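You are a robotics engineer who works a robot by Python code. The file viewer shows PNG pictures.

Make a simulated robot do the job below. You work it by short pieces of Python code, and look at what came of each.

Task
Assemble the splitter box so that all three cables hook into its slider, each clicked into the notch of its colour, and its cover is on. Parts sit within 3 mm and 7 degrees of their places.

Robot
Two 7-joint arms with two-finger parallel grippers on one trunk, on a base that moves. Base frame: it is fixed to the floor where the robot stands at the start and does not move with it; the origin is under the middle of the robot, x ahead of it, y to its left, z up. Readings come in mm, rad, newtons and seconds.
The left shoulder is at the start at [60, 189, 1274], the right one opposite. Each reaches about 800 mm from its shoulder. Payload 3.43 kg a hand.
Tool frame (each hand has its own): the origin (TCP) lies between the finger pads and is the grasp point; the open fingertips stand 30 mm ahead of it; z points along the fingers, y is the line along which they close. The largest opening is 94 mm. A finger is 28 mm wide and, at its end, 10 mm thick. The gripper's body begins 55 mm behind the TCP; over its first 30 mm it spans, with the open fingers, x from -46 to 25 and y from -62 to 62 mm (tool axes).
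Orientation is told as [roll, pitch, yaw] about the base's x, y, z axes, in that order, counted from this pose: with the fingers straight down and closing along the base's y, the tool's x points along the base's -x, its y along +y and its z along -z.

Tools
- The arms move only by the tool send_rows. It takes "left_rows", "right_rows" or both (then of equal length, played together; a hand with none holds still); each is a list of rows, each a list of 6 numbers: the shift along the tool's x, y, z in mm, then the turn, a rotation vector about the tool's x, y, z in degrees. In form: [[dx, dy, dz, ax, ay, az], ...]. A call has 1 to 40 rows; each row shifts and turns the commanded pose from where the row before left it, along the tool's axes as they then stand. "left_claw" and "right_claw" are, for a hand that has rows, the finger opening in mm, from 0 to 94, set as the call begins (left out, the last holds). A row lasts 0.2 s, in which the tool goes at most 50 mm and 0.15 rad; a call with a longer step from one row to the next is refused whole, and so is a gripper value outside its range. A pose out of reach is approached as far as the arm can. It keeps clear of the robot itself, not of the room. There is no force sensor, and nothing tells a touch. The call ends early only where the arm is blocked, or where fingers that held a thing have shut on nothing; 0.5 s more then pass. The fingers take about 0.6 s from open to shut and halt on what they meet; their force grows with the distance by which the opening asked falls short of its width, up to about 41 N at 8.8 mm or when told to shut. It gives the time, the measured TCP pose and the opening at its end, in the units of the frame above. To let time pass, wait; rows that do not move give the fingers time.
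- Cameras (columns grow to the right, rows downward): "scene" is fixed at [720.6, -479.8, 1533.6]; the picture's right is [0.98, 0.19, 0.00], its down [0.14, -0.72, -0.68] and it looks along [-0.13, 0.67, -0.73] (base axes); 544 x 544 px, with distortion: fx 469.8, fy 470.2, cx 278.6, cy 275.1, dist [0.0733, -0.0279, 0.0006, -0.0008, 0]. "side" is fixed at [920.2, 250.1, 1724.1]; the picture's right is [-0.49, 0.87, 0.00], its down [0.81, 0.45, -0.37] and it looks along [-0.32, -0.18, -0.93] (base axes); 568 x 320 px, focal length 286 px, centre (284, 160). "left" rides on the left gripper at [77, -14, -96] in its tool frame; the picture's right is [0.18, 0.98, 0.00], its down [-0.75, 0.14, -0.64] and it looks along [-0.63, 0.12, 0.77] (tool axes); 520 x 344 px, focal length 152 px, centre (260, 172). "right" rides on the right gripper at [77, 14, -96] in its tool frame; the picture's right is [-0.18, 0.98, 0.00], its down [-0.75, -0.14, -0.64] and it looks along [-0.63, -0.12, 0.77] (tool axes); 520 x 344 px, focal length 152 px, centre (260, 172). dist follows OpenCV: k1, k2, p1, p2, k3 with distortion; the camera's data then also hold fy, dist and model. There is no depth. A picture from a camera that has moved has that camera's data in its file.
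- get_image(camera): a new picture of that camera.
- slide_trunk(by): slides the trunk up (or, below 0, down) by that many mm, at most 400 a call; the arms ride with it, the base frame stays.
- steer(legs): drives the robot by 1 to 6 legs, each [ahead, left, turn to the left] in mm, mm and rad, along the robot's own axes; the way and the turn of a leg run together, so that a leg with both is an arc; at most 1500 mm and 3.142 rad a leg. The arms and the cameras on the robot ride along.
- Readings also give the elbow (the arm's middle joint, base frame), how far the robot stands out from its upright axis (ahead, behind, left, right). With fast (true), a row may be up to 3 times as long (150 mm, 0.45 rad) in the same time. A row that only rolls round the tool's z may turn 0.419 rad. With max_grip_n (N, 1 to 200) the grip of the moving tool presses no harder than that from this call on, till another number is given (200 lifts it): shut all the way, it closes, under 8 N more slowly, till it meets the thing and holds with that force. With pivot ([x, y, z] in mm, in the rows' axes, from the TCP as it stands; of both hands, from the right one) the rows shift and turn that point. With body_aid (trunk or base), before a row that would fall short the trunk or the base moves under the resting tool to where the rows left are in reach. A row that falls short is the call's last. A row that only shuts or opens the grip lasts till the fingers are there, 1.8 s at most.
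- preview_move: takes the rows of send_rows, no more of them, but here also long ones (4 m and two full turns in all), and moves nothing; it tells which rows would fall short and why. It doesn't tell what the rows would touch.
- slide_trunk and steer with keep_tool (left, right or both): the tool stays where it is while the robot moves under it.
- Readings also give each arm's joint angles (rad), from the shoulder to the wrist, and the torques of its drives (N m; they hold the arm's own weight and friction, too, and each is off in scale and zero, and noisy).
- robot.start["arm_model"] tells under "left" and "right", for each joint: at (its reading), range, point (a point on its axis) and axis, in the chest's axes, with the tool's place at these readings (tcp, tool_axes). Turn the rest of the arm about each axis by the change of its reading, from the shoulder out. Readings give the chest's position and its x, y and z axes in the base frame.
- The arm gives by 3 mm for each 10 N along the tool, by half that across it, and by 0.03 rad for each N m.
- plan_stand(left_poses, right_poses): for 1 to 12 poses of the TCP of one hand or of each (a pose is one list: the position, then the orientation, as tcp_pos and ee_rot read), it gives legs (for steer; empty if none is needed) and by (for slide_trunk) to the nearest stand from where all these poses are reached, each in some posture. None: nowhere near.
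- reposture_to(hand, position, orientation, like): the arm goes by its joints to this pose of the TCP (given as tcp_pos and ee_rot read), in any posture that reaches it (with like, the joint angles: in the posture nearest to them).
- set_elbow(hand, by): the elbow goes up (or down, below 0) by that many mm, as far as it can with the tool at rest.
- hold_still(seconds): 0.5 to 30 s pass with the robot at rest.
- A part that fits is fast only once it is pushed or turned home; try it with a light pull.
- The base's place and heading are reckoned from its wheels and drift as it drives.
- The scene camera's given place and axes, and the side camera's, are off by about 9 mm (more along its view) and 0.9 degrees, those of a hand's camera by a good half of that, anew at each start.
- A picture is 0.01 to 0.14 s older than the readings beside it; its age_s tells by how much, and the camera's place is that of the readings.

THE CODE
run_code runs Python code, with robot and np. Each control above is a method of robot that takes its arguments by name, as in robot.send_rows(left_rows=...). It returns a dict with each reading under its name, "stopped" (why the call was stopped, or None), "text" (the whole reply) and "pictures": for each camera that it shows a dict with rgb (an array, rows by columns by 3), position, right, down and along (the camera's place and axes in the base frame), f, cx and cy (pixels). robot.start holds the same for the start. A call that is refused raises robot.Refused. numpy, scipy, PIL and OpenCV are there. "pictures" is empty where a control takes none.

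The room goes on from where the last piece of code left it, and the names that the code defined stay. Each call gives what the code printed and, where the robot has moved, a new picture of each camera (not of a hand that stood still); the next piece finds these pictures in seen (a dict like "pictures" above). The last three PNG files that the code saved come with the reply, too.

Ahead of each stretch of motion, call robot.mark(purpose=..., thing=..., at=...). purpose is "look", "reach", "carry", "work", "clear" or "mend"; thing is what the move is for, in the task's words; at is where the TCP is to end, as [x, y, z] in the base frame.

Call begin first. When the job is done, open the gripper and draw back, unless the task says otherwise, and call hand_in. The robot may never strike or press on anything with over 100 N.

Request:
begin()

```text
The code runs in /workdir/runs/start0.
clock: 0.0
left_tcp_pos: [445.7, 302.2, 1056.3]
left_ee_rot: [-0.001, 0.002, -0.001]
left_finger_gap: 93.5
left_joint angles: [0.29, 0.578, 0.321, 1.716, 0.0, 0.527, -0.29]
left_joint torques: [0.11, -12.12, -7.64, -3.19, -0.14, 0.06, 0.25]
left_elbow: [283.5, 256.6, 1481.1]
right_tcp_pos: [343.2, -69.3, 1093.1]
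right_ee_rot: [0.0, 0.001, -0.001]
right_finger_gap: 93.7
right_joint angles: [-0.401, 0.286, 0.356, 2.096, 0.0, 0.403, 0.401]
right_joint torques: [0.11, -8.04, -8.0, -1.84, 0.09, -0.05, 0.16]
right_elbow: [213.2, -123.1, 1533.4]
trunk travel left (down, up): [-846.0, 144.0]
robot x, y, heading: [-1.5, 0.8, 0.004]
stands out: [495.0, 230.0, 365.0, 274.0]
chest position: [0.3, 1.9, 1273.4]
chest axes: [[1.0, 0.0, -0.0016], [0.0, 1.0, -0.0007], [0.0016, 0.0007, 1.0]]
at 0 s; pictures: scene, right, left, side
```

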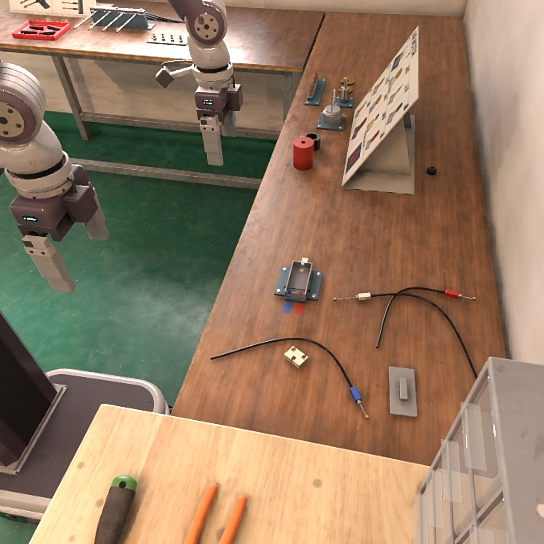

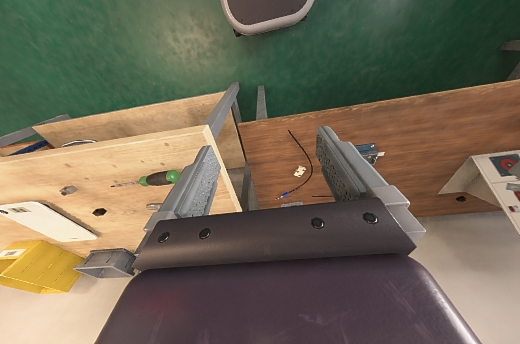

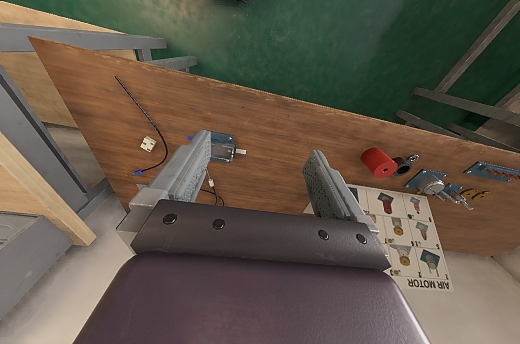

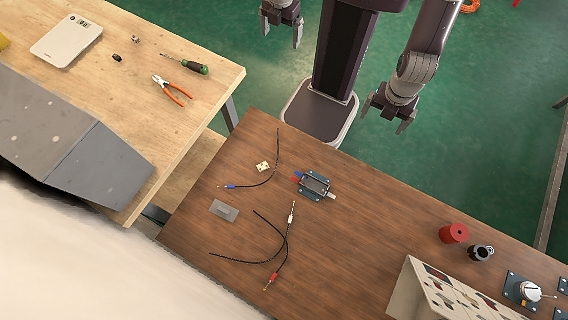

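```python
import cv2, json
from PIL import Image
S=robot.start
print(S.keys())
P=S['pictures']
for k,v in P.items():
    print(k,{a:(b if a!='rgb' else b.shape) for a,b in v.items()})
def crop(p,box,s,name):
    rgb=p['rgb'] if isinstance(p,dict) else p
    x0,y0,x1,y1=box
    im=cv2.resize(np.ascontiguousarray(rgb[y0:y1,x0:x1]),None,fx=s,fy=s,interpolation=cv2.INTER_CUBIC)
    Image.fromarray(im).save(name)
crop(P['scene'],(260,240,360,380),8,'a.png')
crop(P['scene'],(320,270,500,430),6,'b.png')
crop(P['side'],(195,115,355,300),6,'c.png')
print(S['arm_model'])
```

```text
dict_keys(['stopped', 'text', 'clock', 'left_tcp_pos', 'left_ee_rot', 'left_finger_gap', 'left_joint angles', 'left_joint torques', 'left_elbow', 'right_tcp_pos', 'right_ee_rot', 'right_finger_gap', 'right_joint angles', 'right_joint torques', 'right_elbow', 'trunk travel left (down, up)', 'robot x, y, heading', 'stands out', 'chest position', 'chest axes', 'pictures', 'arm_model'])
scene {'position': array([ 720.6, -479.8, 1533.6]), 'right': array([0.9809, 0.1947, 0.    ]), 'down': array([ 0.1425, -0.7177, -0.6816]), 'along': array([-0.1327,  0.6685, -0.7317]), 'f': 469.8, 'cx': 278.6, 'cy': 275.1, 'fy': 470.2, 'dist': array([ 0.0733, -0.0279,  0.0006, -0.0008,  0.    ]), 'model': 'radial', 'age_s': 0.04, 'rgb': (544, 544, 3)}
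right {'position': array([ 265.5,  -54.2, 1188.9]), 'right': array([ 1.845e-01,  9.828e-01, -5.000e-04]), 'down': array([ 0.7539, -0.1412,  0.6416]), 'along': array([ 0.6305, -0.1188, -0.767 ]), 'f': 152.5, 'cx': 260.0, 'cy': 172.0, 'age_s': 0.023, 'rgb': (344, 520, 3)}
left {'position': array([ 367.4,  288.4, 1152.8]), 'right': array([-1.854e-01,  9.827e-01, -8.000e-04]), 'down': array([0.7542, 0.1429, 0.6409]), 'along': array([ 0.6299,  0.1181, -0.7677]), 'f': 152.5, 'cx': 260.0, 'cy': 172.0, 'age_s': 0.053, 'rgb': (344, 520, 3)}
side {'position': array([ 920.2,  250.1, 1724.1]), 'right': array([-0.4862,  0.8738,  0.    ]), 'down': array([ 0.8113,  0.4514, -0.3715]), 'along': array([-0.3246, -0.1806, -0.9284]), 'f': 286.1, 'cx': 284.0, 'cy': 160.0, 'age_s': 0.035, 'rgb': (320, 568, 3)}
{'left': {'at': [0.28938, 0.57718, 0.32149, 1.71496, 0.00035, 0.52726, -0.28955], 'range': [[-2.25147, 2.25147], [-0.31416, 2.70526], [-0.45379, 1.65806], [0.03491, 2.56563], [-2.86234, 2.86234], [-2.00713, 0.95993], [-3.00197, 3.00197]], 'point': [[58.2, 188.0, -99.4], [58.0, 187.9, 0.6], [140.8, 212.5, 133.8], [280.5, 254.1, 205.8], [351.1, 275.1, 148.6], [440.1, 301.7, -10.1], [440.3, 301.7, -80.1]], 'axis': [[-0.0016, -0.0007, 1.0], [-0.2853, 0.9584, 0.0002], [-0.2853, 0.9584, 0.0002], [-0.2853, 0.9584, 0.0002], [-0.4842, -0.1443, 0.863], [-0.2855, 0.9584, 0.0001], [-0.0022, -0.0007, 1.0]], 'slides': [False, False, False, False, False, False, False], 'tcp': [440.6, 301.8, -215.1], 'tool_axes': [[-1.0, 0.0001, -0.0022], [0.0001, 1.0, 0.0007], [0.0022, 0.0007, -1.0]]}, 'right': {'at': [-0.40143, 0.28588, 0.35535, 2.09631, -0.0007, 0.40352, 0.40195], 'range': [[-2.25147, 2.25147], [-0.31416, 2.70526], [-0.45379, 1.65806], [0.03491, 2.56563], [-2.86234, 2.86234], [-2.00713, 0.95993], [-3.00197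, 3.00197]], 'point': [[58.2, -189.7, -99.6], [58.0, -189.7, 0.4], [99.0, -172.4, 152.8], [211.8, -124.5, 259.4], [272.6, -98.7, 193.6], [339.4, -70.3, 24.6], [339.6, -70.2, -45.4]], 'axis': [[0.0016, 0.0007, -1.0], [-0.3908, 0.9205, 0.0], [-0.3908, 0.9205, 0.0], [-0.3908, 0.9205, 0.0], [0.3634, 0.1543, -0.9188], [-0.3913, 0.9203, -0.0002], [0.0022, 0.0007, -1.0]], 'slides': [False, False, False, False, False, False, False], 'tcp': [339.9, -70.1, -180.4], 'tool_axes': [[-1.0, -0.0001, -0.0022], [-0.0001, 1.0, 0.0007], [0.0022, 0.0007, -1.0]]}}
at 0 s; pictures: a.png, b.png, c.png
```

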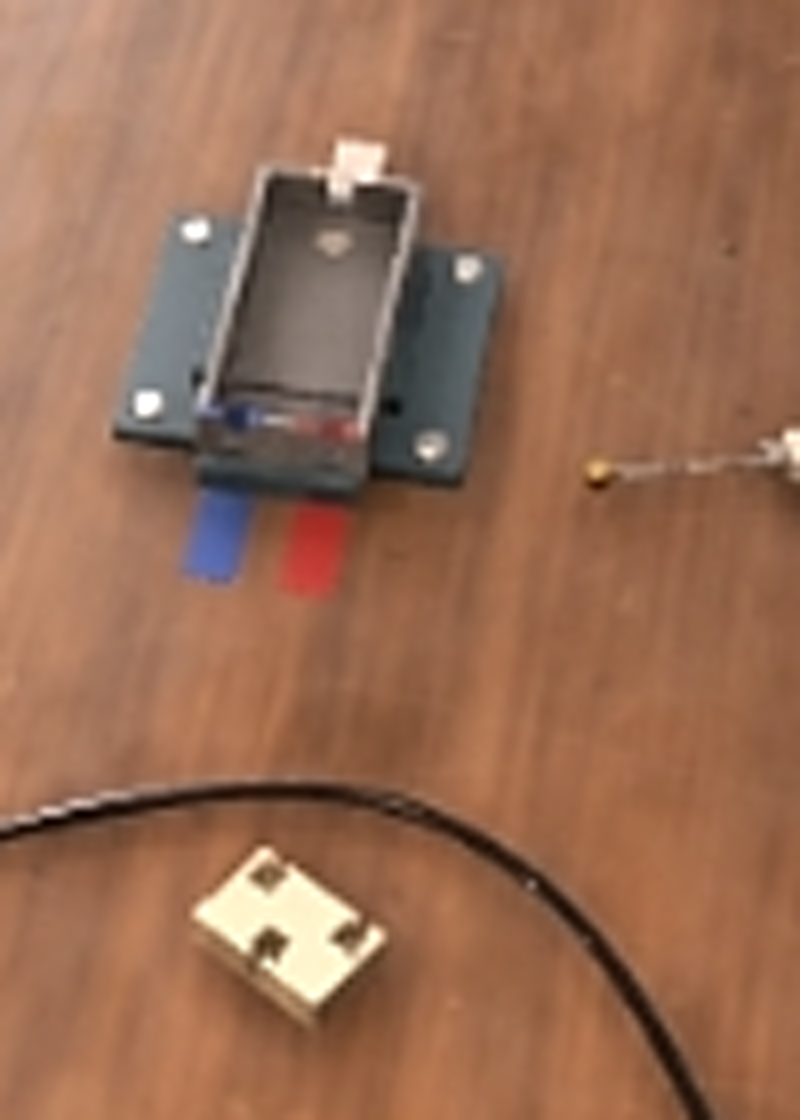

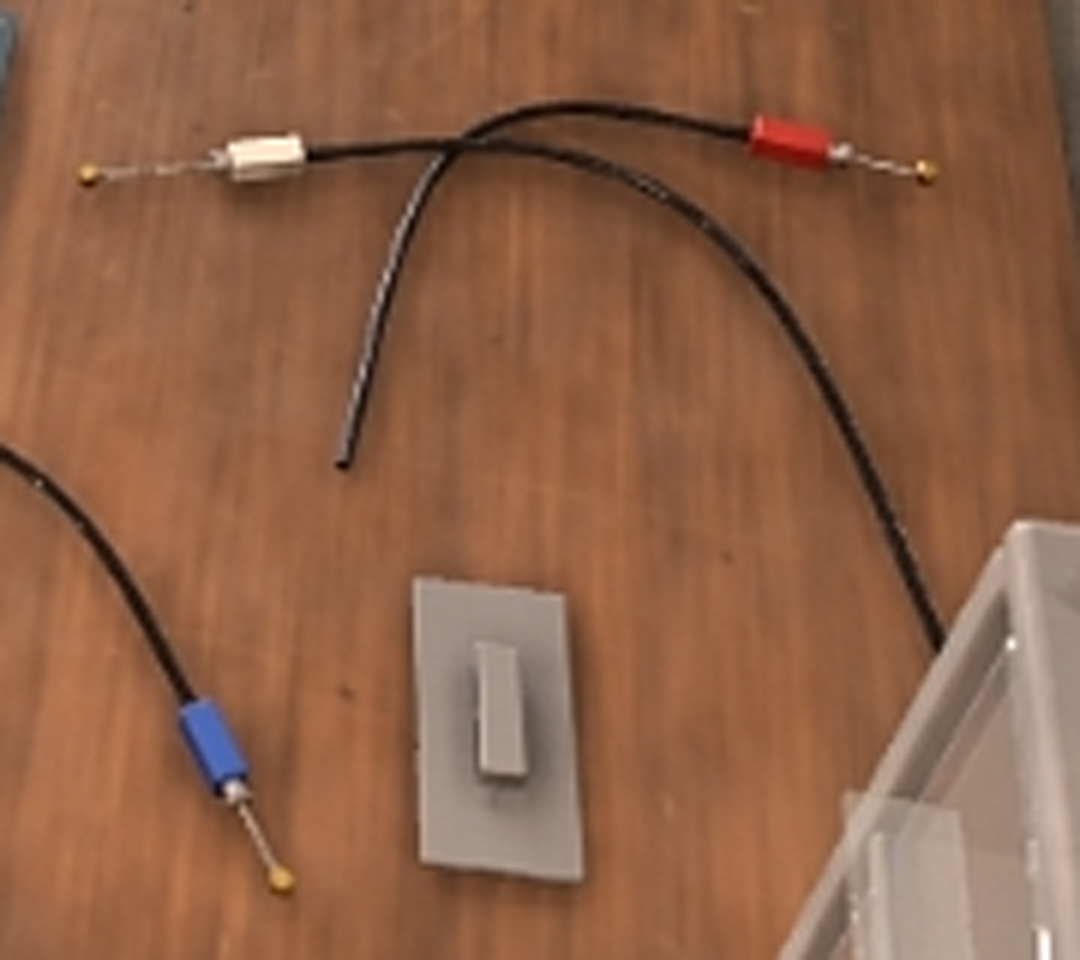

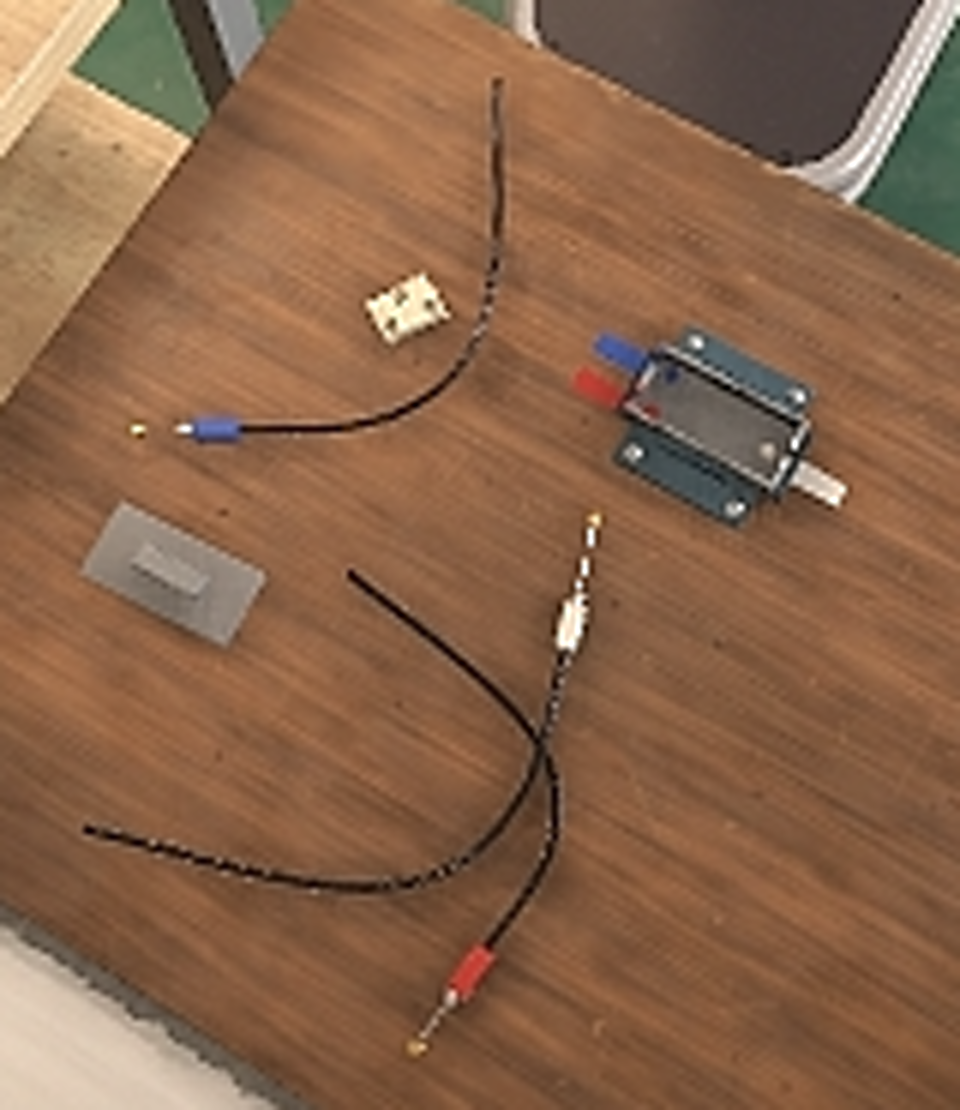

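```python
from scipy.spatial.transform import Rotation as Rot
from scipy.optimize import least_squares
np.set_printoptions(precision=2,suppress=True,linewidth=160)
def camR(p):
    R=np.array([p['right'],p['down'],p['along']],float).T
    u,s,vt=np.linalg.svd(R); return u@vt
def ray(p,uv):
    K=np.array([[p['f'],0,p['cx']],[0,p.get('fy',p['f']),p['cy']],[0,0,1.]])
    d=np.array(p.get('dist',np.zeros(5)),float)
    n=cv2.undistortPoints(np.array([[uv]],float),K,d)[0,0]
    v=camR(p)@np.array([n[0],n[1],1.]); return np.array(p['position'],float),v/np.linalg.norm(v)
def proj(p,X):
    X=np.atleast_2d(np.array(X,float))
    K=np.array([[p['f'],0,p['cx']],[0,p.get('fy',p['f']),p['cy']],[0,0,1.]])
    d=np.array(p.get('dist',np.zeros(5)),float)
    Xc=(X-np.array(p['position']))@camR(p)
    return cv2.projectPoints(Xc,np.zeros(3),np.zeros(3),K,d)[0][:,0]
def onz(p,uv,z):
    o,v=ray(p,uv); return o+v*(z-o[2])/v[2]
def tri(obs):
    A=np.zeros((3,3));b=np.zeros(3)
    for p,uv in obs:
        o,v=ray(p,uv);M=np.eye(3)-np.outer(v,v);A+=M;b+=M@o
    X=np.linalg.solve(A,b)
    return X,[float(np.linalg.norm(np.cross(X-ray(p,uv)[0],ray(p,uv)[1]))) for p,uv in obs]
def un(box,s,uv): return (box[0]+(uv[0]+.5)/s-.5, box[1]+(uv[1]+.5)/s-.5)
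A=lambda u,v:un((260,240),8,(u,v)); B=lambda u,v:un((320,270),6,(u,v)); C=lambda u,v:un((195,115),6,(u,v))
F={'wn':(B(88,175),C(594,520)),'rn':(B(926,171),C(416,1047)),'bn':(B(281,880),C(138,430)),
'ws':(B(266,157),C(571,624)),'rs':(B(790,143),C(471,972)),'bs':(B(213,745),C(217,430)),
's1':(A(195,230),C(799,396)),'s2':(A(467,267),C(735,509)),'s3':(A(430,444),C(634,453)),'s4':(A(147,402),C(697,342)),
'sl':(A(290,925),C(408,307)),'cov':(B(500,708),C(170,570))}
for k,(a,b) in F.items(): print(k,*tri([(P['scene'],a),(P['side'],b)]))
crop(P['left'],(100,60,270,220),6,'a.png')
crop(P['right'],(260,110,400,220),8,'b.png')
```

```text
wn [708.15 166.5  779.91] [3.2642330923174483, 3.2642330923174394]
rn [987.81 216.47 788.76] [3.265976558870563, 3.265976558869997]
bn [790.09 -84.89 784.33] [4.082669438502065, 4.082669438501721]
ws [767.   183.08 784.56] [4.2486306144147115, 4.248630614414814]
rs [944.57 223.13 785.96] [3.18976661601549, 3.18976661601544]
bs [768.05 -45.99 782.92] [4.088533269034331, 4.08853326903429]
s1 [587.18 235.01 778.15] [4.119585171101879, 4.119585171102025]
s2 [664.45 232.71 780.76] [3.305736446459162, 3.3057364464594796]
s3 [663.43 167.95 780.2 ] [3.5970454068809445, 3.5970454068810063]
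s4 [586.8  168.73 779.53] [4.051791585148963, 4.0517915851493775]
sl [651.88  11.41 784.3 ] [4.659005966771204, 4.659005966771187]
cov [848.56 -22.36 791.59] [3.8469487431832428, 3.846948743183024]
at 0 s; pictures: a.png, b.png
```

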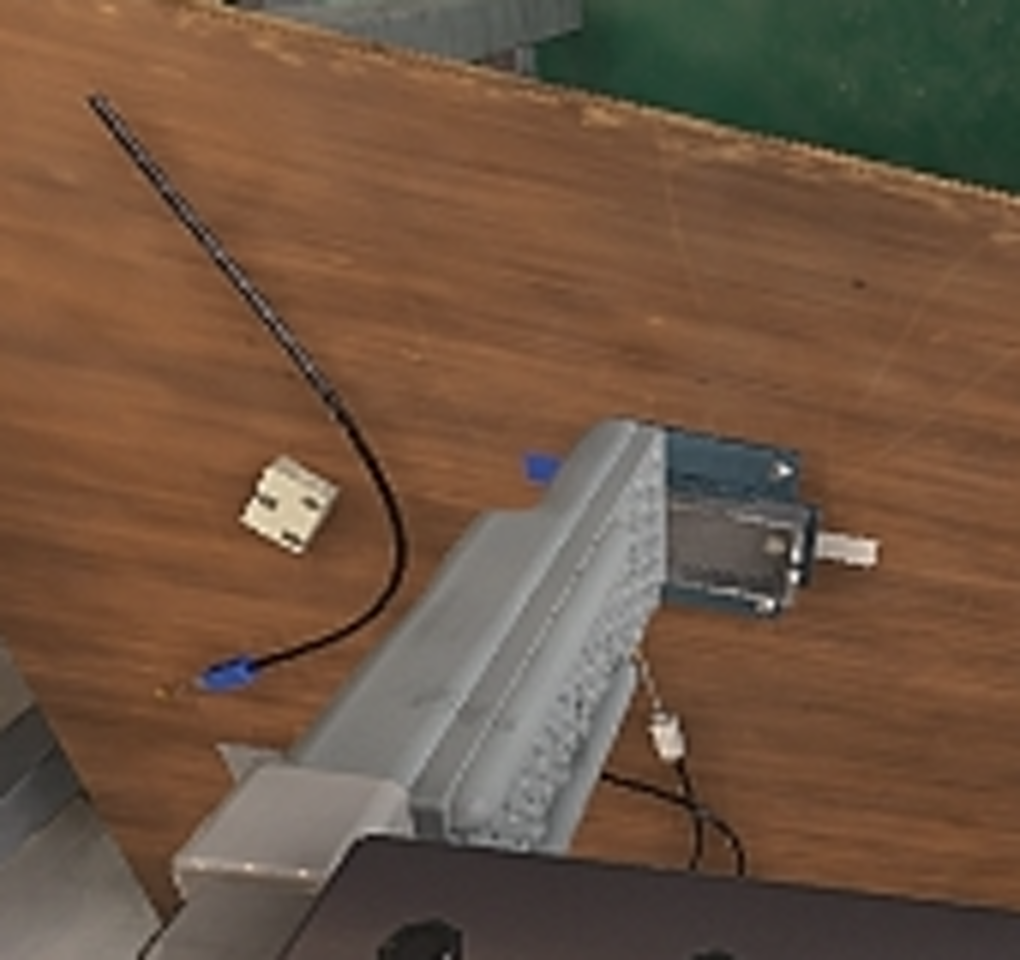

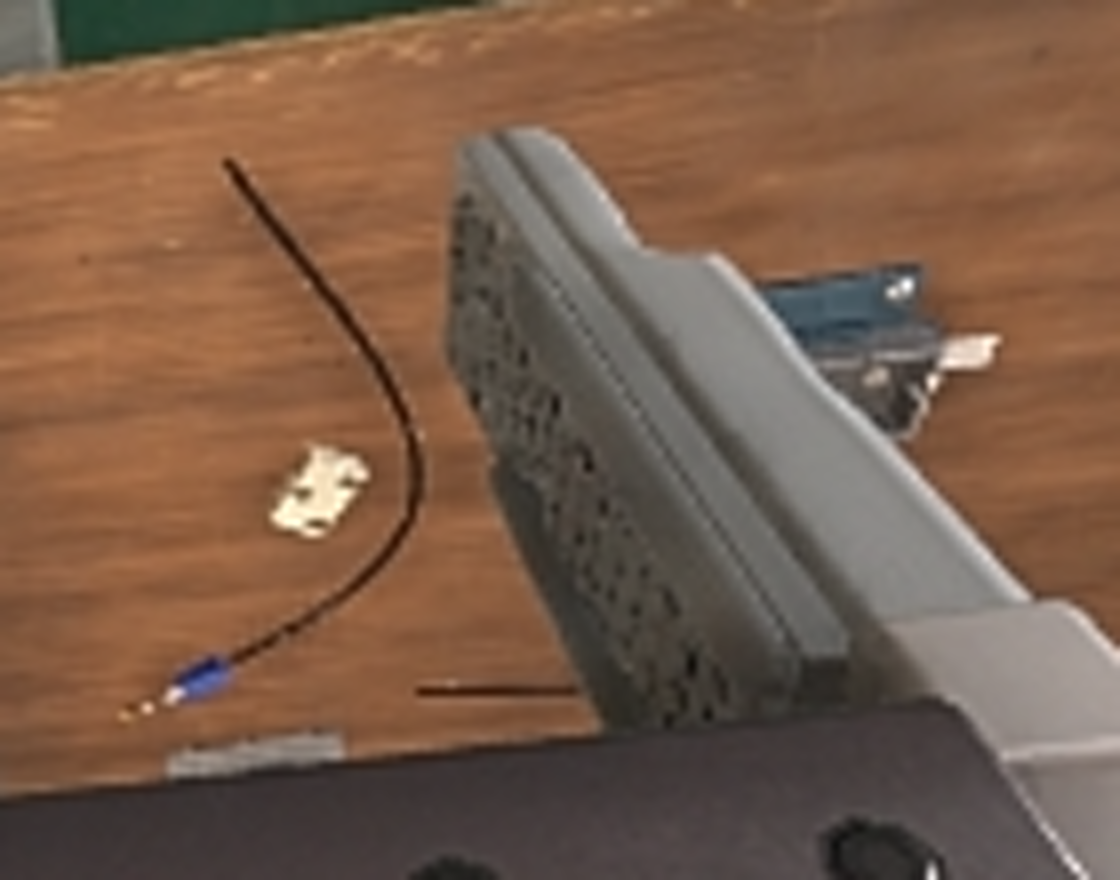

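```python
crop(P['scene'],(0,0,544,544),2,'a.png')
crop(P['side'],(0,0,568,320),2.5,'b.png')
crop(P['right'],(0,0,520,344),2.5,'c.png')
print('light corner',tri([(P['scene'],(102,404)),(P['side'],(245,67)),(P['right'],(208,125))]))
print('brown corner',onz(P['side'],(251,106),775),onz(P['right'],(238,124),775),onz(P['left'],(28,37),775))
print('brown edge',onz(P['side'],(560,262),775),onz(P['scene'],(172,412),775),onz(P['scene'],(300,75),775))
print('cab corner',tri([(P['scene'],(490,357)),(P['side'],(154,168))]),tri([(P['scene'],(490,357)),(P['side'],(98,121))]))
```

```text
light corner (array([ 383.  , -196.89,  880.59]), [11.83410983383229, 17.04940042098741, 13.574254179563352])
brown corner [ 453.93 -155.29  775.  ] [ 422.11 -146.52  775.  ] [ 436.59 -137.44  775.  ]
brown edge [468.92 986.66 775.  ] [ 465.68 -138.18  775.  ] [ 467.66 1189.94  775.  ]
cab corner (array([ 878.99, -141.29, 1083.84]), [15.134229286964677, 15.134229286964743]) (array([ 848.95, -232.4 , 1201.23]), [0.3177103562362767, 0.31771035623636684])
at 0 s; pictures: a.png, b.png, c.png
```

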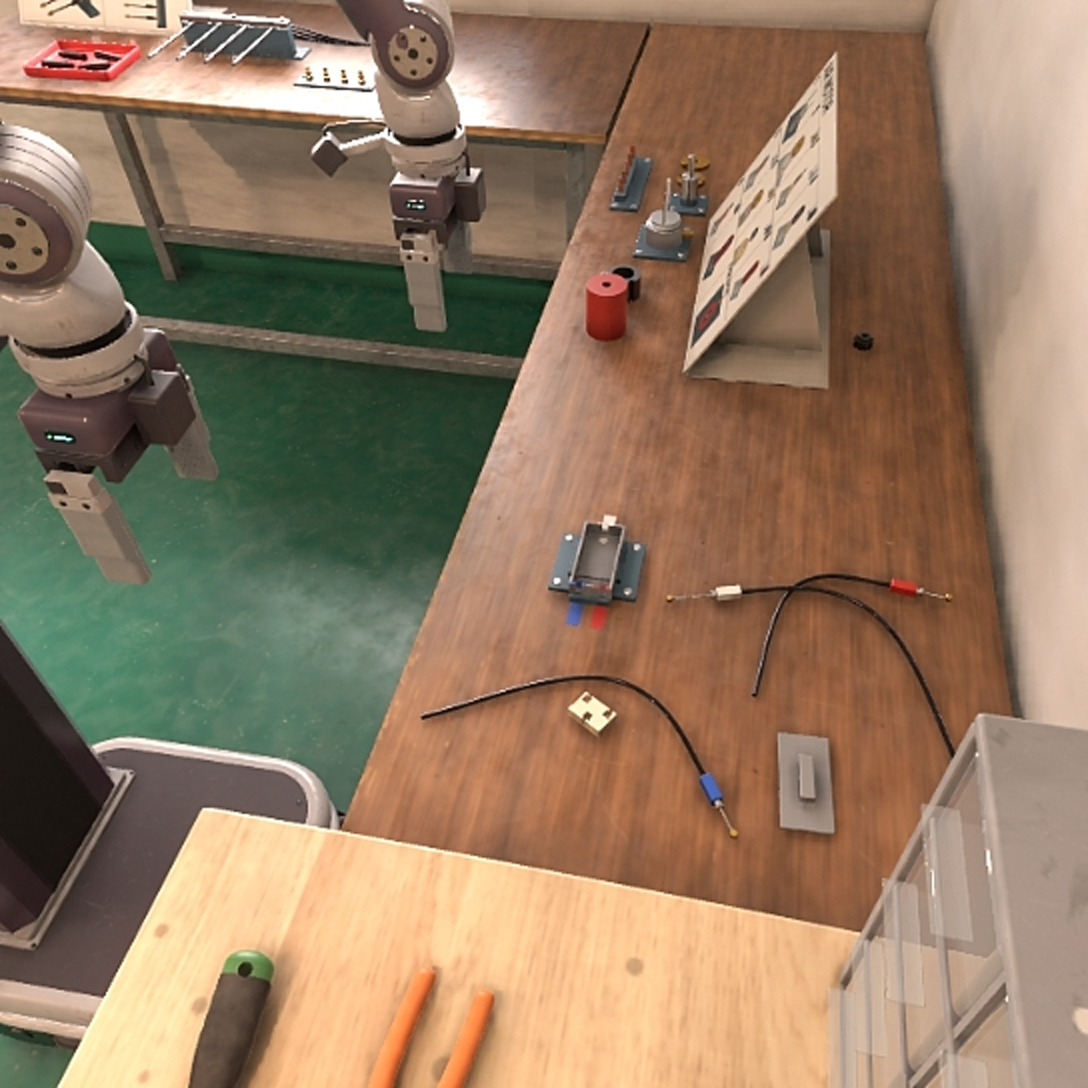

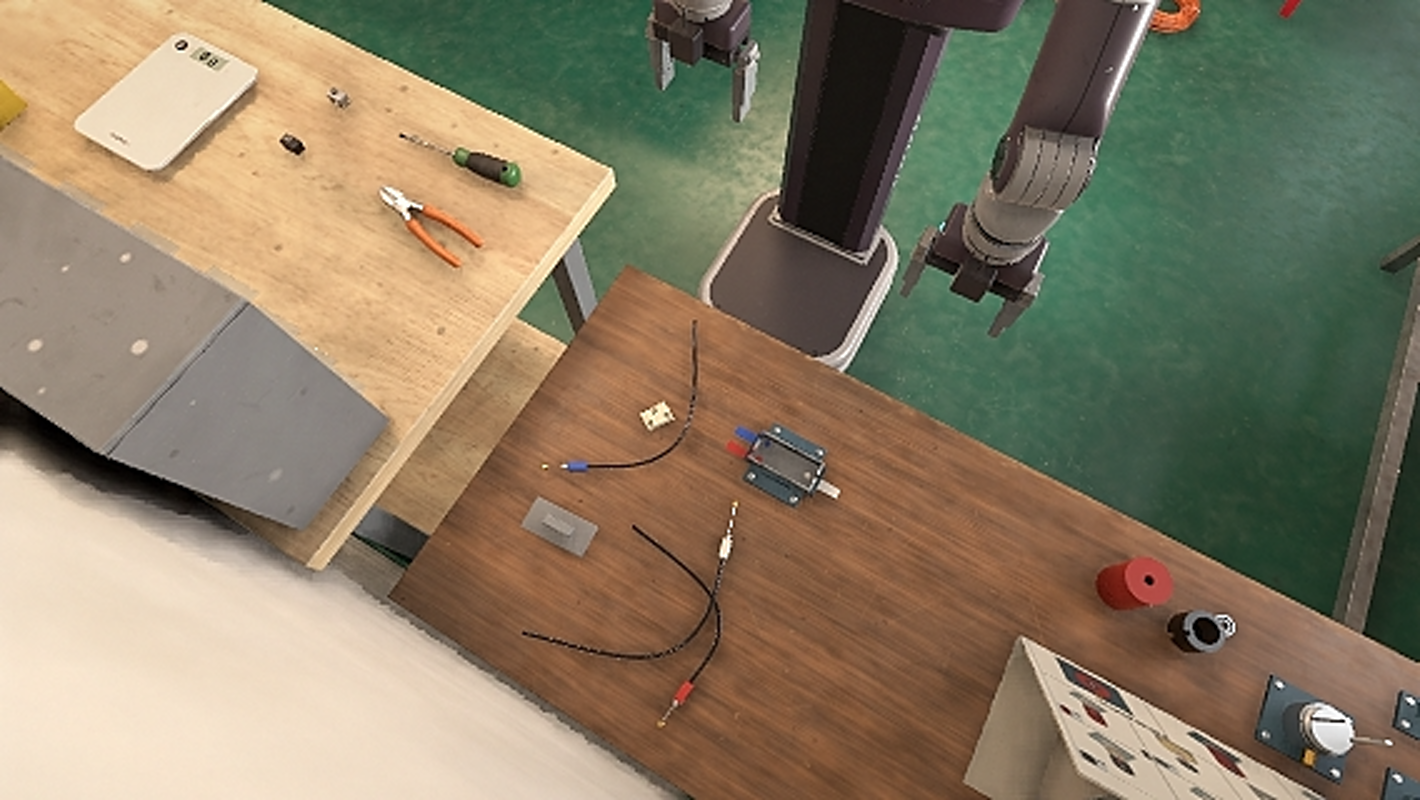

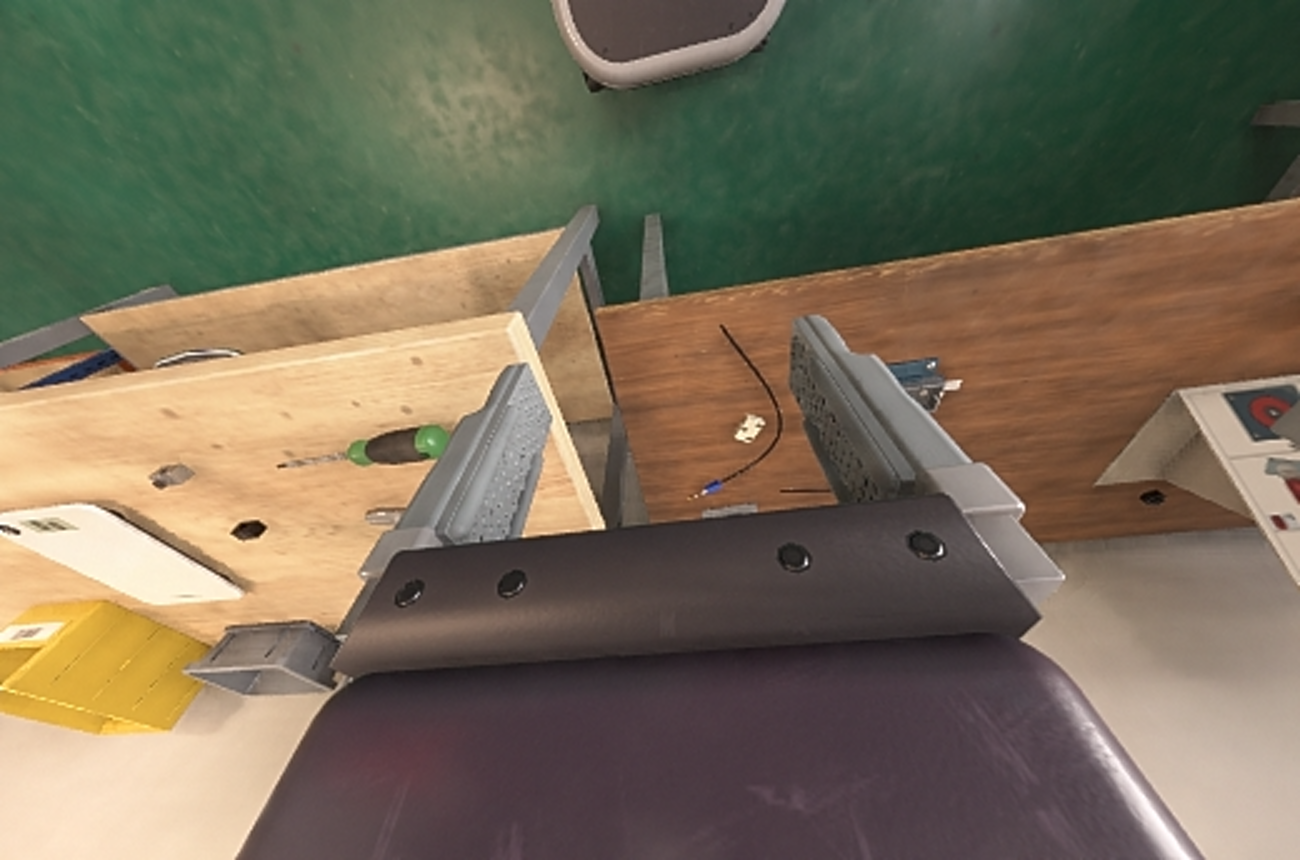

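```python
L=lambda u,v:un((100,60),6,(u,v)); Rr=lambda u,v:un((260,110),8,(u,v))
A2=lambda u,v:un((0,0),2,(u,v)); B2=lambda u,v:un((0,0),2.5,(u,v))
obs0={k:{'scene':a,'side':b} for k,(a,b) in F.items()}
obs0['bn'].update(left=L(161,693),right=Rr(125,715))
obs0['bs'].update(left=L(229,674),right=Rr(204,678))
obs0['ws'].update(left=L(667,736))
obs0['s1'].update(left=L(784,469),right=Rr(901,287))
obs0['s2'].update(left=L(767,605))
obs0['sl'].update(left=L(288,510),right=Rr(320,497))
obs0['btail']={'scene':A2(422,717),'side':C(497,78),'left':L(92,96),'right':Rr(227,160)}
obs0['lc']={'scene':A2(204,808),'side':B2(611,168),'right':B2(508,325)}
obs0['bc']={'side':B2(627,265),'left':(28,36.5),'right':B2(596,308)}
obs0['cab']={'scene':A2(979,714),'side':B2(247,303)}
obs0['redcyl']={'scene':A2(607,285),'side':B2(1150,580),'left':(385.5,169.5)}
obs0['board']={'scene':A2(683,373),'side':B2(1021,637),'right':B2(1174,391)}
def adj(p,d):
    q=dict(p);R=camR(p)@Rot.from_rotvec(d[3:6]).as_matrix()
    q['position']=np.array(p['position'])+camR(p)@d[:3];q['right'],q['down'],q['along']=R.T;return q
cams=['scene','side','left','right'];names=list(obs0)
X0=np.array([tri([(P[c],uv) for c,uv in obs0[k].items()])[0] for k in names])
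def res(x):
    r=[];D=x[:24].reshape(4,6);X=x[24:].reshape(-1,3)
    Q={c:adj(P[c],D[i]) for i,c in enumerate(cams)}
    for j,k in enumerate(names):
        for c,uv in obs0[k].items(): r+=list((proj(Q[c],X[j])[0]-uv)/0.4)
    for i,c in enumerate(cams):
        s=1 if i<2 else .55
        r+=list(D[i,:3]/(np.array([5,5,8])*s))+list(D[i,3:]/(0.009*s))
    return np.array(r)
o=least_squares(res,np.r_[np.zeros(24),X0.ravel()],loss='soft_l1',x_scale='jac')
D=o.x[:24].reshape(4,6);print(np.c_[D[:,:3],np.degrees(D[:,3:])])
CAL={c:D[i] for i,c in enumerate(cams)}
for k,X in zip(names,o.x[24:].reshape(-1,3)):
    print(k,X,{c:np.round(proj(adj(P[c],CAL[c]),X)[0]-uv,1).tolist() for c,uv in obs0[k].items()})
crop(P['left'],(0,0,520,344),2.5,'a.png')
```

```text
[[-9.9   0.34 -2.29  0.18 -0.14  1.61]
 [ 2.55 -0.82 -0.14 -0.13  0.46  0.73]
 [ 1.62 -0.82  1.21  0.08  0.12  0.03]
 [-0.88  4.67  4.06 -0.11  0.04 -0.29]]
wn [698.13 174.57 764.93] {'scene': [0.1, 0.1], 'side': [0.2, -0.2]}
rn [984.51 220.96 767.83] {'scene': [-0.0, -0.0], 'side': [-0.0, 0.0]}
bn [777.35 -83.53 767.65] {'scene': [-0.1, 0.1], 'side': [-0.3, -0.3], 'left': [0.3, 0.2], 'right': [0.3, 0.0]}
ws [758.76 190.72 767.65] {'scene': [-0.2, 0.0], 'side': [-0.1, 0.3], 'left': [-0.0, 0.1]}
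rs [940.35 228.44 765.95] {'scene': [0.0, 0.0], 'side': [0.0, -0.0]}
bs [755.75 -42.98 766.62] {'scene': [0.0, -0.1], 'side': [-0.2, -0.1], 'left': [0.2, 0.0], 'right': [-0.4, -0.0]}
s1 [576.52 246.27 765.45] {'scene': [0.0, 0.0], 'side': [0.1, -0.0], 'left': [0.0, -0.1], 'right': [-0.1, 0.1]}
s2 [654.85 242.62 766.75] {'scene': [0.1, 0.1], 'side': [0.2, -0.2], 'left': [-0.0, 0.0]}
s3 [652.78 176.75 766.11] {'scene': [0.1, 0.1], 'side': [0.1, -0.2]}
s4 [575.04 178.77 766.94] {'scene': [0.1, 0.0], 'side': [0.1, -0.2]}
sl [638.95  18.05 769.88] {'scene': [0.1, -0.2], 'side': [-0.1, 0.1], 'left': [-0.1, -0.0], 'right': [-0.2, -0.4]}
cov [838.42 -20.11 773.24] {'scene': [-0.0, -0.0], 'side': [-0.1, 0.1]}
btail [476.52 -10.6  761.79] {'scene': [-0.1, 0.0], 'side': [-0.0, 0.3], 'left': [-0.2, 0.1], 'right': [0.2, -0.2]}
lc [ 381.13 -194.75  898.27] {'scene': [-0.1, -0.0], 'side': [0.2, 0.2], 'right': [-0.1, 0.1]}
bc [ 437.81 -153.37  755.39] {'side': [-0.1, 0.0], 'left': [0.1, -0.4], 'right': [0.1, 1.5]}
cab [ 838.88 -233.49 1192.73] {'scene': [-0.0, -0.0], 'side': [-0.0, 0.0]}
redcyl [558.07 671.78 830.39] {'scene': [-0.3, -0.2], 'side': [-0.1, 0.3], 'left': [-0.1, -0.0]}
board [678.24 577.12 763.18] {'scene': [0.2, 0.1], 'side': [0.0, -0.2], 'right': [0.1, -0.1]}
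at 0 s; pictures: a.png
```

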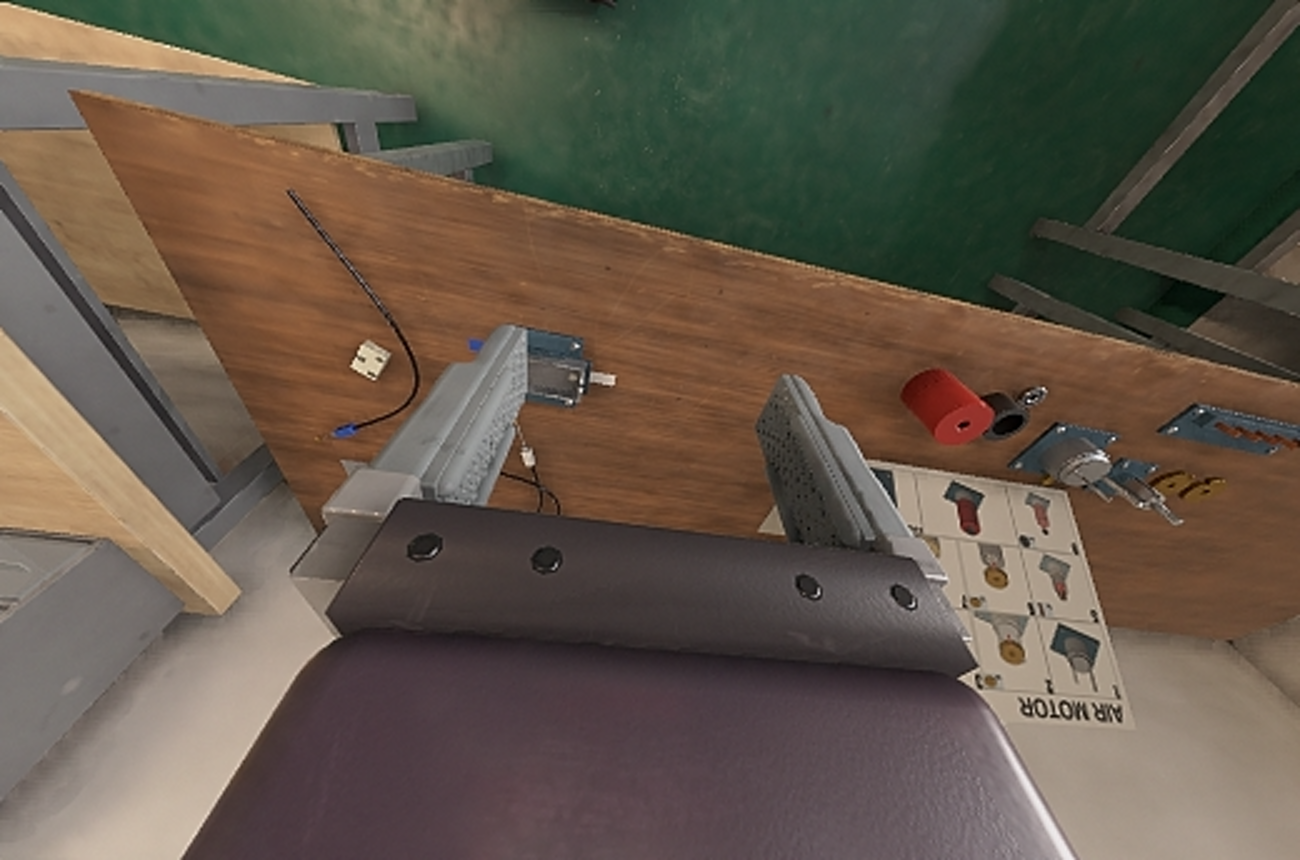

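```python
Q={c:adj(P[c],CAL[c]) for c in cams}
print('col',tri([(Q['scene'],A2(133,772)),(Q['side'],B2(866,263))]),tri([(Q['scene'],A2(35,949)),(Q['side'],B2(770,222))]))
print('board top',tri([(Q['scene'],A2(836,205)),(Q['left'],B2(950,720))]))
print('leg',onz(Q['right'],B2(660,214),0),onz(Q['left'],B2(492,143),0),onz(Q['left'],B2(992,280),0))
for uv in [(600,85),(700,72),(560,20),(780,15)]: print('base',onz(Q['right'],B2(*uv),200))
for uv in [(700,290),(897,260)]: print('base side',onz(Q['side'],B2(*uv),200))
print('wall',onz(Q['scene'],A2(1012,700),760),onz(Q['scene'],A2(970,380),760))
print('slider',[onz(Q['scene'],A(*uv),770) for uv in [(265,846),(387,933),(314,1005),(192,914)]])
print('pockets',[onz(Q['scene'],A(*uv),770) for uv in [(268,876),(350,935),(270,944)]])
print('cover',[onz(Q['scene'],B(*uv),766) for uv in [(414,577),(564,594),(583,880),(421,861)]])
for a,c in [((260,167),(808,420)),((418,184),(778,492)),((366,428),(622,405)),((199,408),(662,345))]:
    print('rim',tri([(Q['scene'],A(*a)),(Q['side'],C(*c))]))
AM=S['arm_model']
def fk(h,q):
    m=AM[h];R=np.eye(3);t=np.zeros(3);pts=[]
    for i in range(7):
        p=np.array(m['point'][i]);a=np.array(m['axis'][i]);a=a/np.linalg.norm(a)
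        pts.append(R@p+t)
        Ri=Rot.from_rotvec(a*(q[i]-m['at'][i])).as_matrix()
        t=R@(p-Ri@p)+t;R=R@Ri
    return R@np.array(m['tcp'])+t,R@np.array(m['tool_axes']).T,np.array(pts)
R0=np.diag([-1.,1,-1])
def rpy2R(e): return Rot.from_euler('xyz',e).as_matrix()@R0
def R2rpy(R): return Rot.from_matrix(R@R0).as_euler('xyz')
def Ry(yaw,tilt=0): return rpy2R([0,0,np.radians(yaw)])@Rot.from_euler('y',tilt,degrees=True).as_matrix()
T={'slider':((639,18),None),'house':((615,211),None),'wp':((759,191),15),'wl':((616,275),89),'rp':((940,228),170),'rl':((624,148),-91),'bp':((756,-43),118),'bl':((603,148),-91),'cover':((838,-20),None)}
for base in [(320,290,-30),(330,270,-35),(330,270,-25),(340,250,-15)]:
    th=np.radians(base[2]);Rb=np.array([[np.cos(th),-np.sin(th)],[np.sin(th),np.cos(th)]])
    for h,sy in (('left',188),('right',-189)):
        sh=np.array(base[:2])+Rb@[58,sy];out={}
        for k,(xy,yaw) in T.items():
            d=np.array(xy)-sh;hd=np.degrees(np.arctan2(d[1],d[0]))
            out[k]=(int(np.linalg.norm(d)),int(hd),None if yaw is None else int((yaw-hd+180)%360-180))
        print(base,h,sh,out)
```

```text
col (array([-87.73, 138.42, 252.36]), [1.2280295461881048, 1.2280295461882529]) (array([ -95.67, -120.97,  235.68]), [0.6073608893263849, 0.6073608893265428])
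board top (array([834.43, 705.34, 991.82]), [42.37916358727942, 42.37916358727927])
leg [489.99 -74.22   0.  ] [492.4  -74.67   0.  ] [ 551.32 1354.14    0.  ]
base [ 216.2  -148.56  200.  ]
base [232.66  42.34 200.  ]
base [ 120.38 -195.92  200.  ]
base [184.79 188.54 200.  ]
base side [ 138.36 -191.92  200.  ]
base side [-169.73  198.94  200.  ]
wall [1032.52  104.24  760.  ] [1050.88  618.17  760.  ]
slider [array([629.37,  38.93, 770.  ]), array([662.04,  19.07, 770.  ]), array([647.74,  -3.49, 770.  ]), array([615.09,  16.73, 770.  ])]
pockets [array([631.44,  30.44, 770.  ]), array([653.4 ,  17.06, 770.  ]), array([634.91,  11.44, 770.  ])]
cover [array([813.77,  25.99, 766.  ]), array([859.3,  27.7, 766. ]), array([862.49, -67.36, 766.  ]), array([817.07, -69.58, 766.  ])]
rim (array([593.69, 256.64, 783.22]), [0.1355786689583594, 0.135578668958318])
rim (array([638.62, 259.64, 780.22]), [0.5477861741962932, 0.5477861741965202])
rim (array([637.51, 159.68, 789.17]), [0.46400070078609557, 0.4640007007861262])
rim (array([592.7 , 163.12, 784.96]), [0.7166349083376281, 0.7166349083375542])
(320, 290, -30) left [464.23 423.81] {'slider': (441, -66, None), 'house': (260, -54, None), 'wp': (375, -38, 53), 'wl': (212, -44, 133), 'rp': (514, -22, -167), 'rl': (318, -59, -31), 'bp': (550, -57, 175), 'bl': (308, -63, -27), 'cover': (580, -49, None)}
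(320, 290, -30) right [275.73  97.32] {'slider': (371, -12, None), 'house': (357, 18, None), 'wp': (492, 10, 4), 'wl': (383, 27, 61), 'rp': (677, 11, 158), 'rl': (351, 8, -99), 'bp': (500, -16, 134), 'bl': (331, 8, -99), 'cover': (574, -11, None)}
(330, 270, -35) left [485.34 390.73] {'slider': (403, -67, None), 'house': (221, -54, None), 'wp': (338, -36, 51), 'wl': (174, -41, 130), 'rp': (482, -19, -170), 'rl': (279, -60, -30), 'bp': (511, -58, 176), 'bl': (269, -64, -26), 'cover': (541, -49, None)}
(330, 270, -35) right [269.1   81.91] {'slider': (375, -9, None), 'house': (369, 20, None), 'wp': (501, 12, 2), 'wl': (397, 29, 59), 'rp': (686, 12, 157), 'rl': (360, 10, -101), 'bp': (502, -14, 132), 'bl': (340, 11, -102), 'cover': (577, -10, None)}
(330, 270, -25) left [462.02 415.87] {'slider': (435, -66, None), 'house': (255, -53, None), 'wp': (372, -37, 52), 'wl': (208, -42, 131), 'rp': (513, -21, -168), 'rl': (313, -58, -32), 'bp': (544, -57, 175), 'bl': (302, -62, -28), 'cover': (575, -49, None)}
(330, 270, -25) right [302.69  74.2 ] {'slider': (340, -9, None), 'house': (340, 23, None), 'wp': (471, 14, 0), 'wl': (372, 32, 56), 'rp': (655, 13, 156), 'rl': (329, 12, -103), 'bp': (468, -14, 132), 'bl': (309, 13, -104), 'cover': (543, -9, None)}
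(340, 250, -15) left [444.68 416.58] {'slider': (443, -64, None), 'house': (266, -50, None), 'wp': (386, -35, 50), 'wl': (222, -39, 128), 'rp': (530, -20, -169), 'rl': (322, -56, -34), 'bp': (555, -55, 173), 'bl': (311, -59, -31), 'cover': (587, -47, None)}
(340, 250, -15) right [347.11  52.43] {'slider': (293, -6, None), 'house': (311, 30, None), 'wp': (434, 18, -3), 'wl': (349, 39, 49), 'rp': (618, 16, 153), 'rl': (292, 19, -110), 'bp': (419, -13, 131), 'bl': (273, 20, -111), 'cover': (496, -8, None)}
at 0 s; pictures: none, as the robot has not moved
```

```python
def snap(c,n=6):
    ims=[];ps=[]
    for i in range(n):
        r=robot.get_image(camera=c);p=r['pictures'][c];ims.append(p['rgb'].astype(np.float32));ps.append(np.r_[p['position'],p['right'],p['down'],p['along']])
    q=dict(p);m=np.mean(ims,0);q['rgb']=np.clip(m+.5,0,255).astype(np.uint8);q['rgbf']=m
    q['sd']=float(np.std(ims,0).mean());q['psd']=np.std(ps,0)[:3];q['r']={k:v for k,v in r.items() if k not in('pictures','text')};q['cam']=c
    return q
V={}
for c in cams:
    V[c+'0']=snap(c,8);print(c,V[c+'0']['sd'],V[c+'0']['psd'],V[c+'0']['position'])
print(V['left0']['r'])
def ik(h,pos,R,base,zs,q0=None):
    th=base[2];Rb=Rot.from_euler('z',th).as_matrix()
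    p=Rb.T@(np.array(pos,float)-[base[0],base[1],zs]);Rt=Rb.T@R
    lo,hi=np.array(AM[h]['range']).T
    best=None
    for q7 in ([-2.5,0,2.5] if q0 is None else [q0[6]]):
        q=np.array(AM[h]['at'] if q0 is None else q0,float);q[6]=q7;q=np.clip(q,lo+1e-3,hi-1e-3)
        def f(x):
            t,Rr_,_=fk(h,x);return np.r_[t-p,200*Rot.from_matrix(Rt.T@Rr_).as_rotvec(),0.05*(x-q)]
        o=least_squares(f,q,bounds=(lo,hi))
        if best is None or o.cost<best.cost: best=o
    return best.x,np.linalg.norm(best.fun[:6])
base=(350,270,np.radians(-18))
for h,pos,yaw in [('left',(940,228,792),170),('left',(940,228,950),170),('left',(624,148,810),-91),('left',(759,191,792),15),('left',(616,275,810),89),('left',(650,300,1050),89),
  ('right',(639,18,792),-31),('right',(615,211,800),0),('right',(756,-43,792),118),('right',(680,0,1080),0),('right',(603,148,810),-91),('right',(838,-20,800),-88),('right',(615,211,830),-90)]:
    print(h,pos,yaw,*ik(h,pos,Ry(yaw),base,1184))
crop(V['scene0'],(270,250,330,320),14,'a.png');crop(V['scene0'],(325,280,425,315),12,'b.png');crop(V['side0'],(245,150,345,250),10,'c.png')
```

```text
scene 0.7129159569740295 [0. 0. 0.] [ 720.6 -479.8 1533.6]
side 0.7117242217063904 [0. 0. 0.] [ 920.2  250.1 1724.1]
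left 4.598369598388672 [0. 0. 0.] [ 367.4  288.4 1152.8]
right 4.242310523986816 [0. 0. 0.] [ 265.5  -54.2 1188.9]
{'stopped': None, 'taken': ''}
left (940, 228, 792) 170 [-0.09  1.43  0.09  0.93  0.    0.7  -2.91] 4.3515261748075335e-05
left (940, 228, 950) 170 [-0.09  1.01  0.12  1.17  0.    0.85 -2.91] 2.7399409283621554e-05
left (624, 148, 810) -91 [-0.74  0.81  0.61  1.67  0.03  0.05 -0.56] 0.00014367498496080491
left (759, 191, 792) 15 [-0.37  1.    0.44  1.51  0.01  0.19  0.94] 7.30885082279675e-05
left (616, 275, 810) 89 [-0.48  0.69  0.81  1.93 -0.   -0.29  2.35] 2.7560976895864194e-05
left (650, 300, 1050) 89 [-0.3  -0.02  0.34  2.37  0.    0.45  2.16] 1.692525893100584e-05
right (639, 18, 792) -31 [-0.13  0.88  0.58  1.76  0.01 -0.08  0.35] 5.6124911036411146e-05
right (615, 211, 800) 0 [-0.79  0.87  0.55  1.78 -0.01 -0.06  0.49] 0.00010339796201787586
right (756, -43, 792) 118 [-0.04  1.13  0.29  1.4  -0.    0.33 -2.33] 1.969805847704419e-05
right (680, 0, 1080) 0 [-0.1   0.24  0.22  1.98 -0.    0.72 -0.21] 1.106772182371093e-05
right (603, 148, 810) -91 [-0.6   0.78  0.65  1.87 -0.   -0.15  1.88] 5.0455372420703336e-05
right (838, -20, 800) -88 [-0.13  1.34  0.11  1.09 -0.    0.61  1.35] 5.494613219388521e-05
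right (615, 211, 830) -90 [-0.79  0.73  0.6   1.81 -0.22 -0.    2.27] 2.5469773680840235e-05
at 0 s; pictures: a.png, b.png, c.png
```

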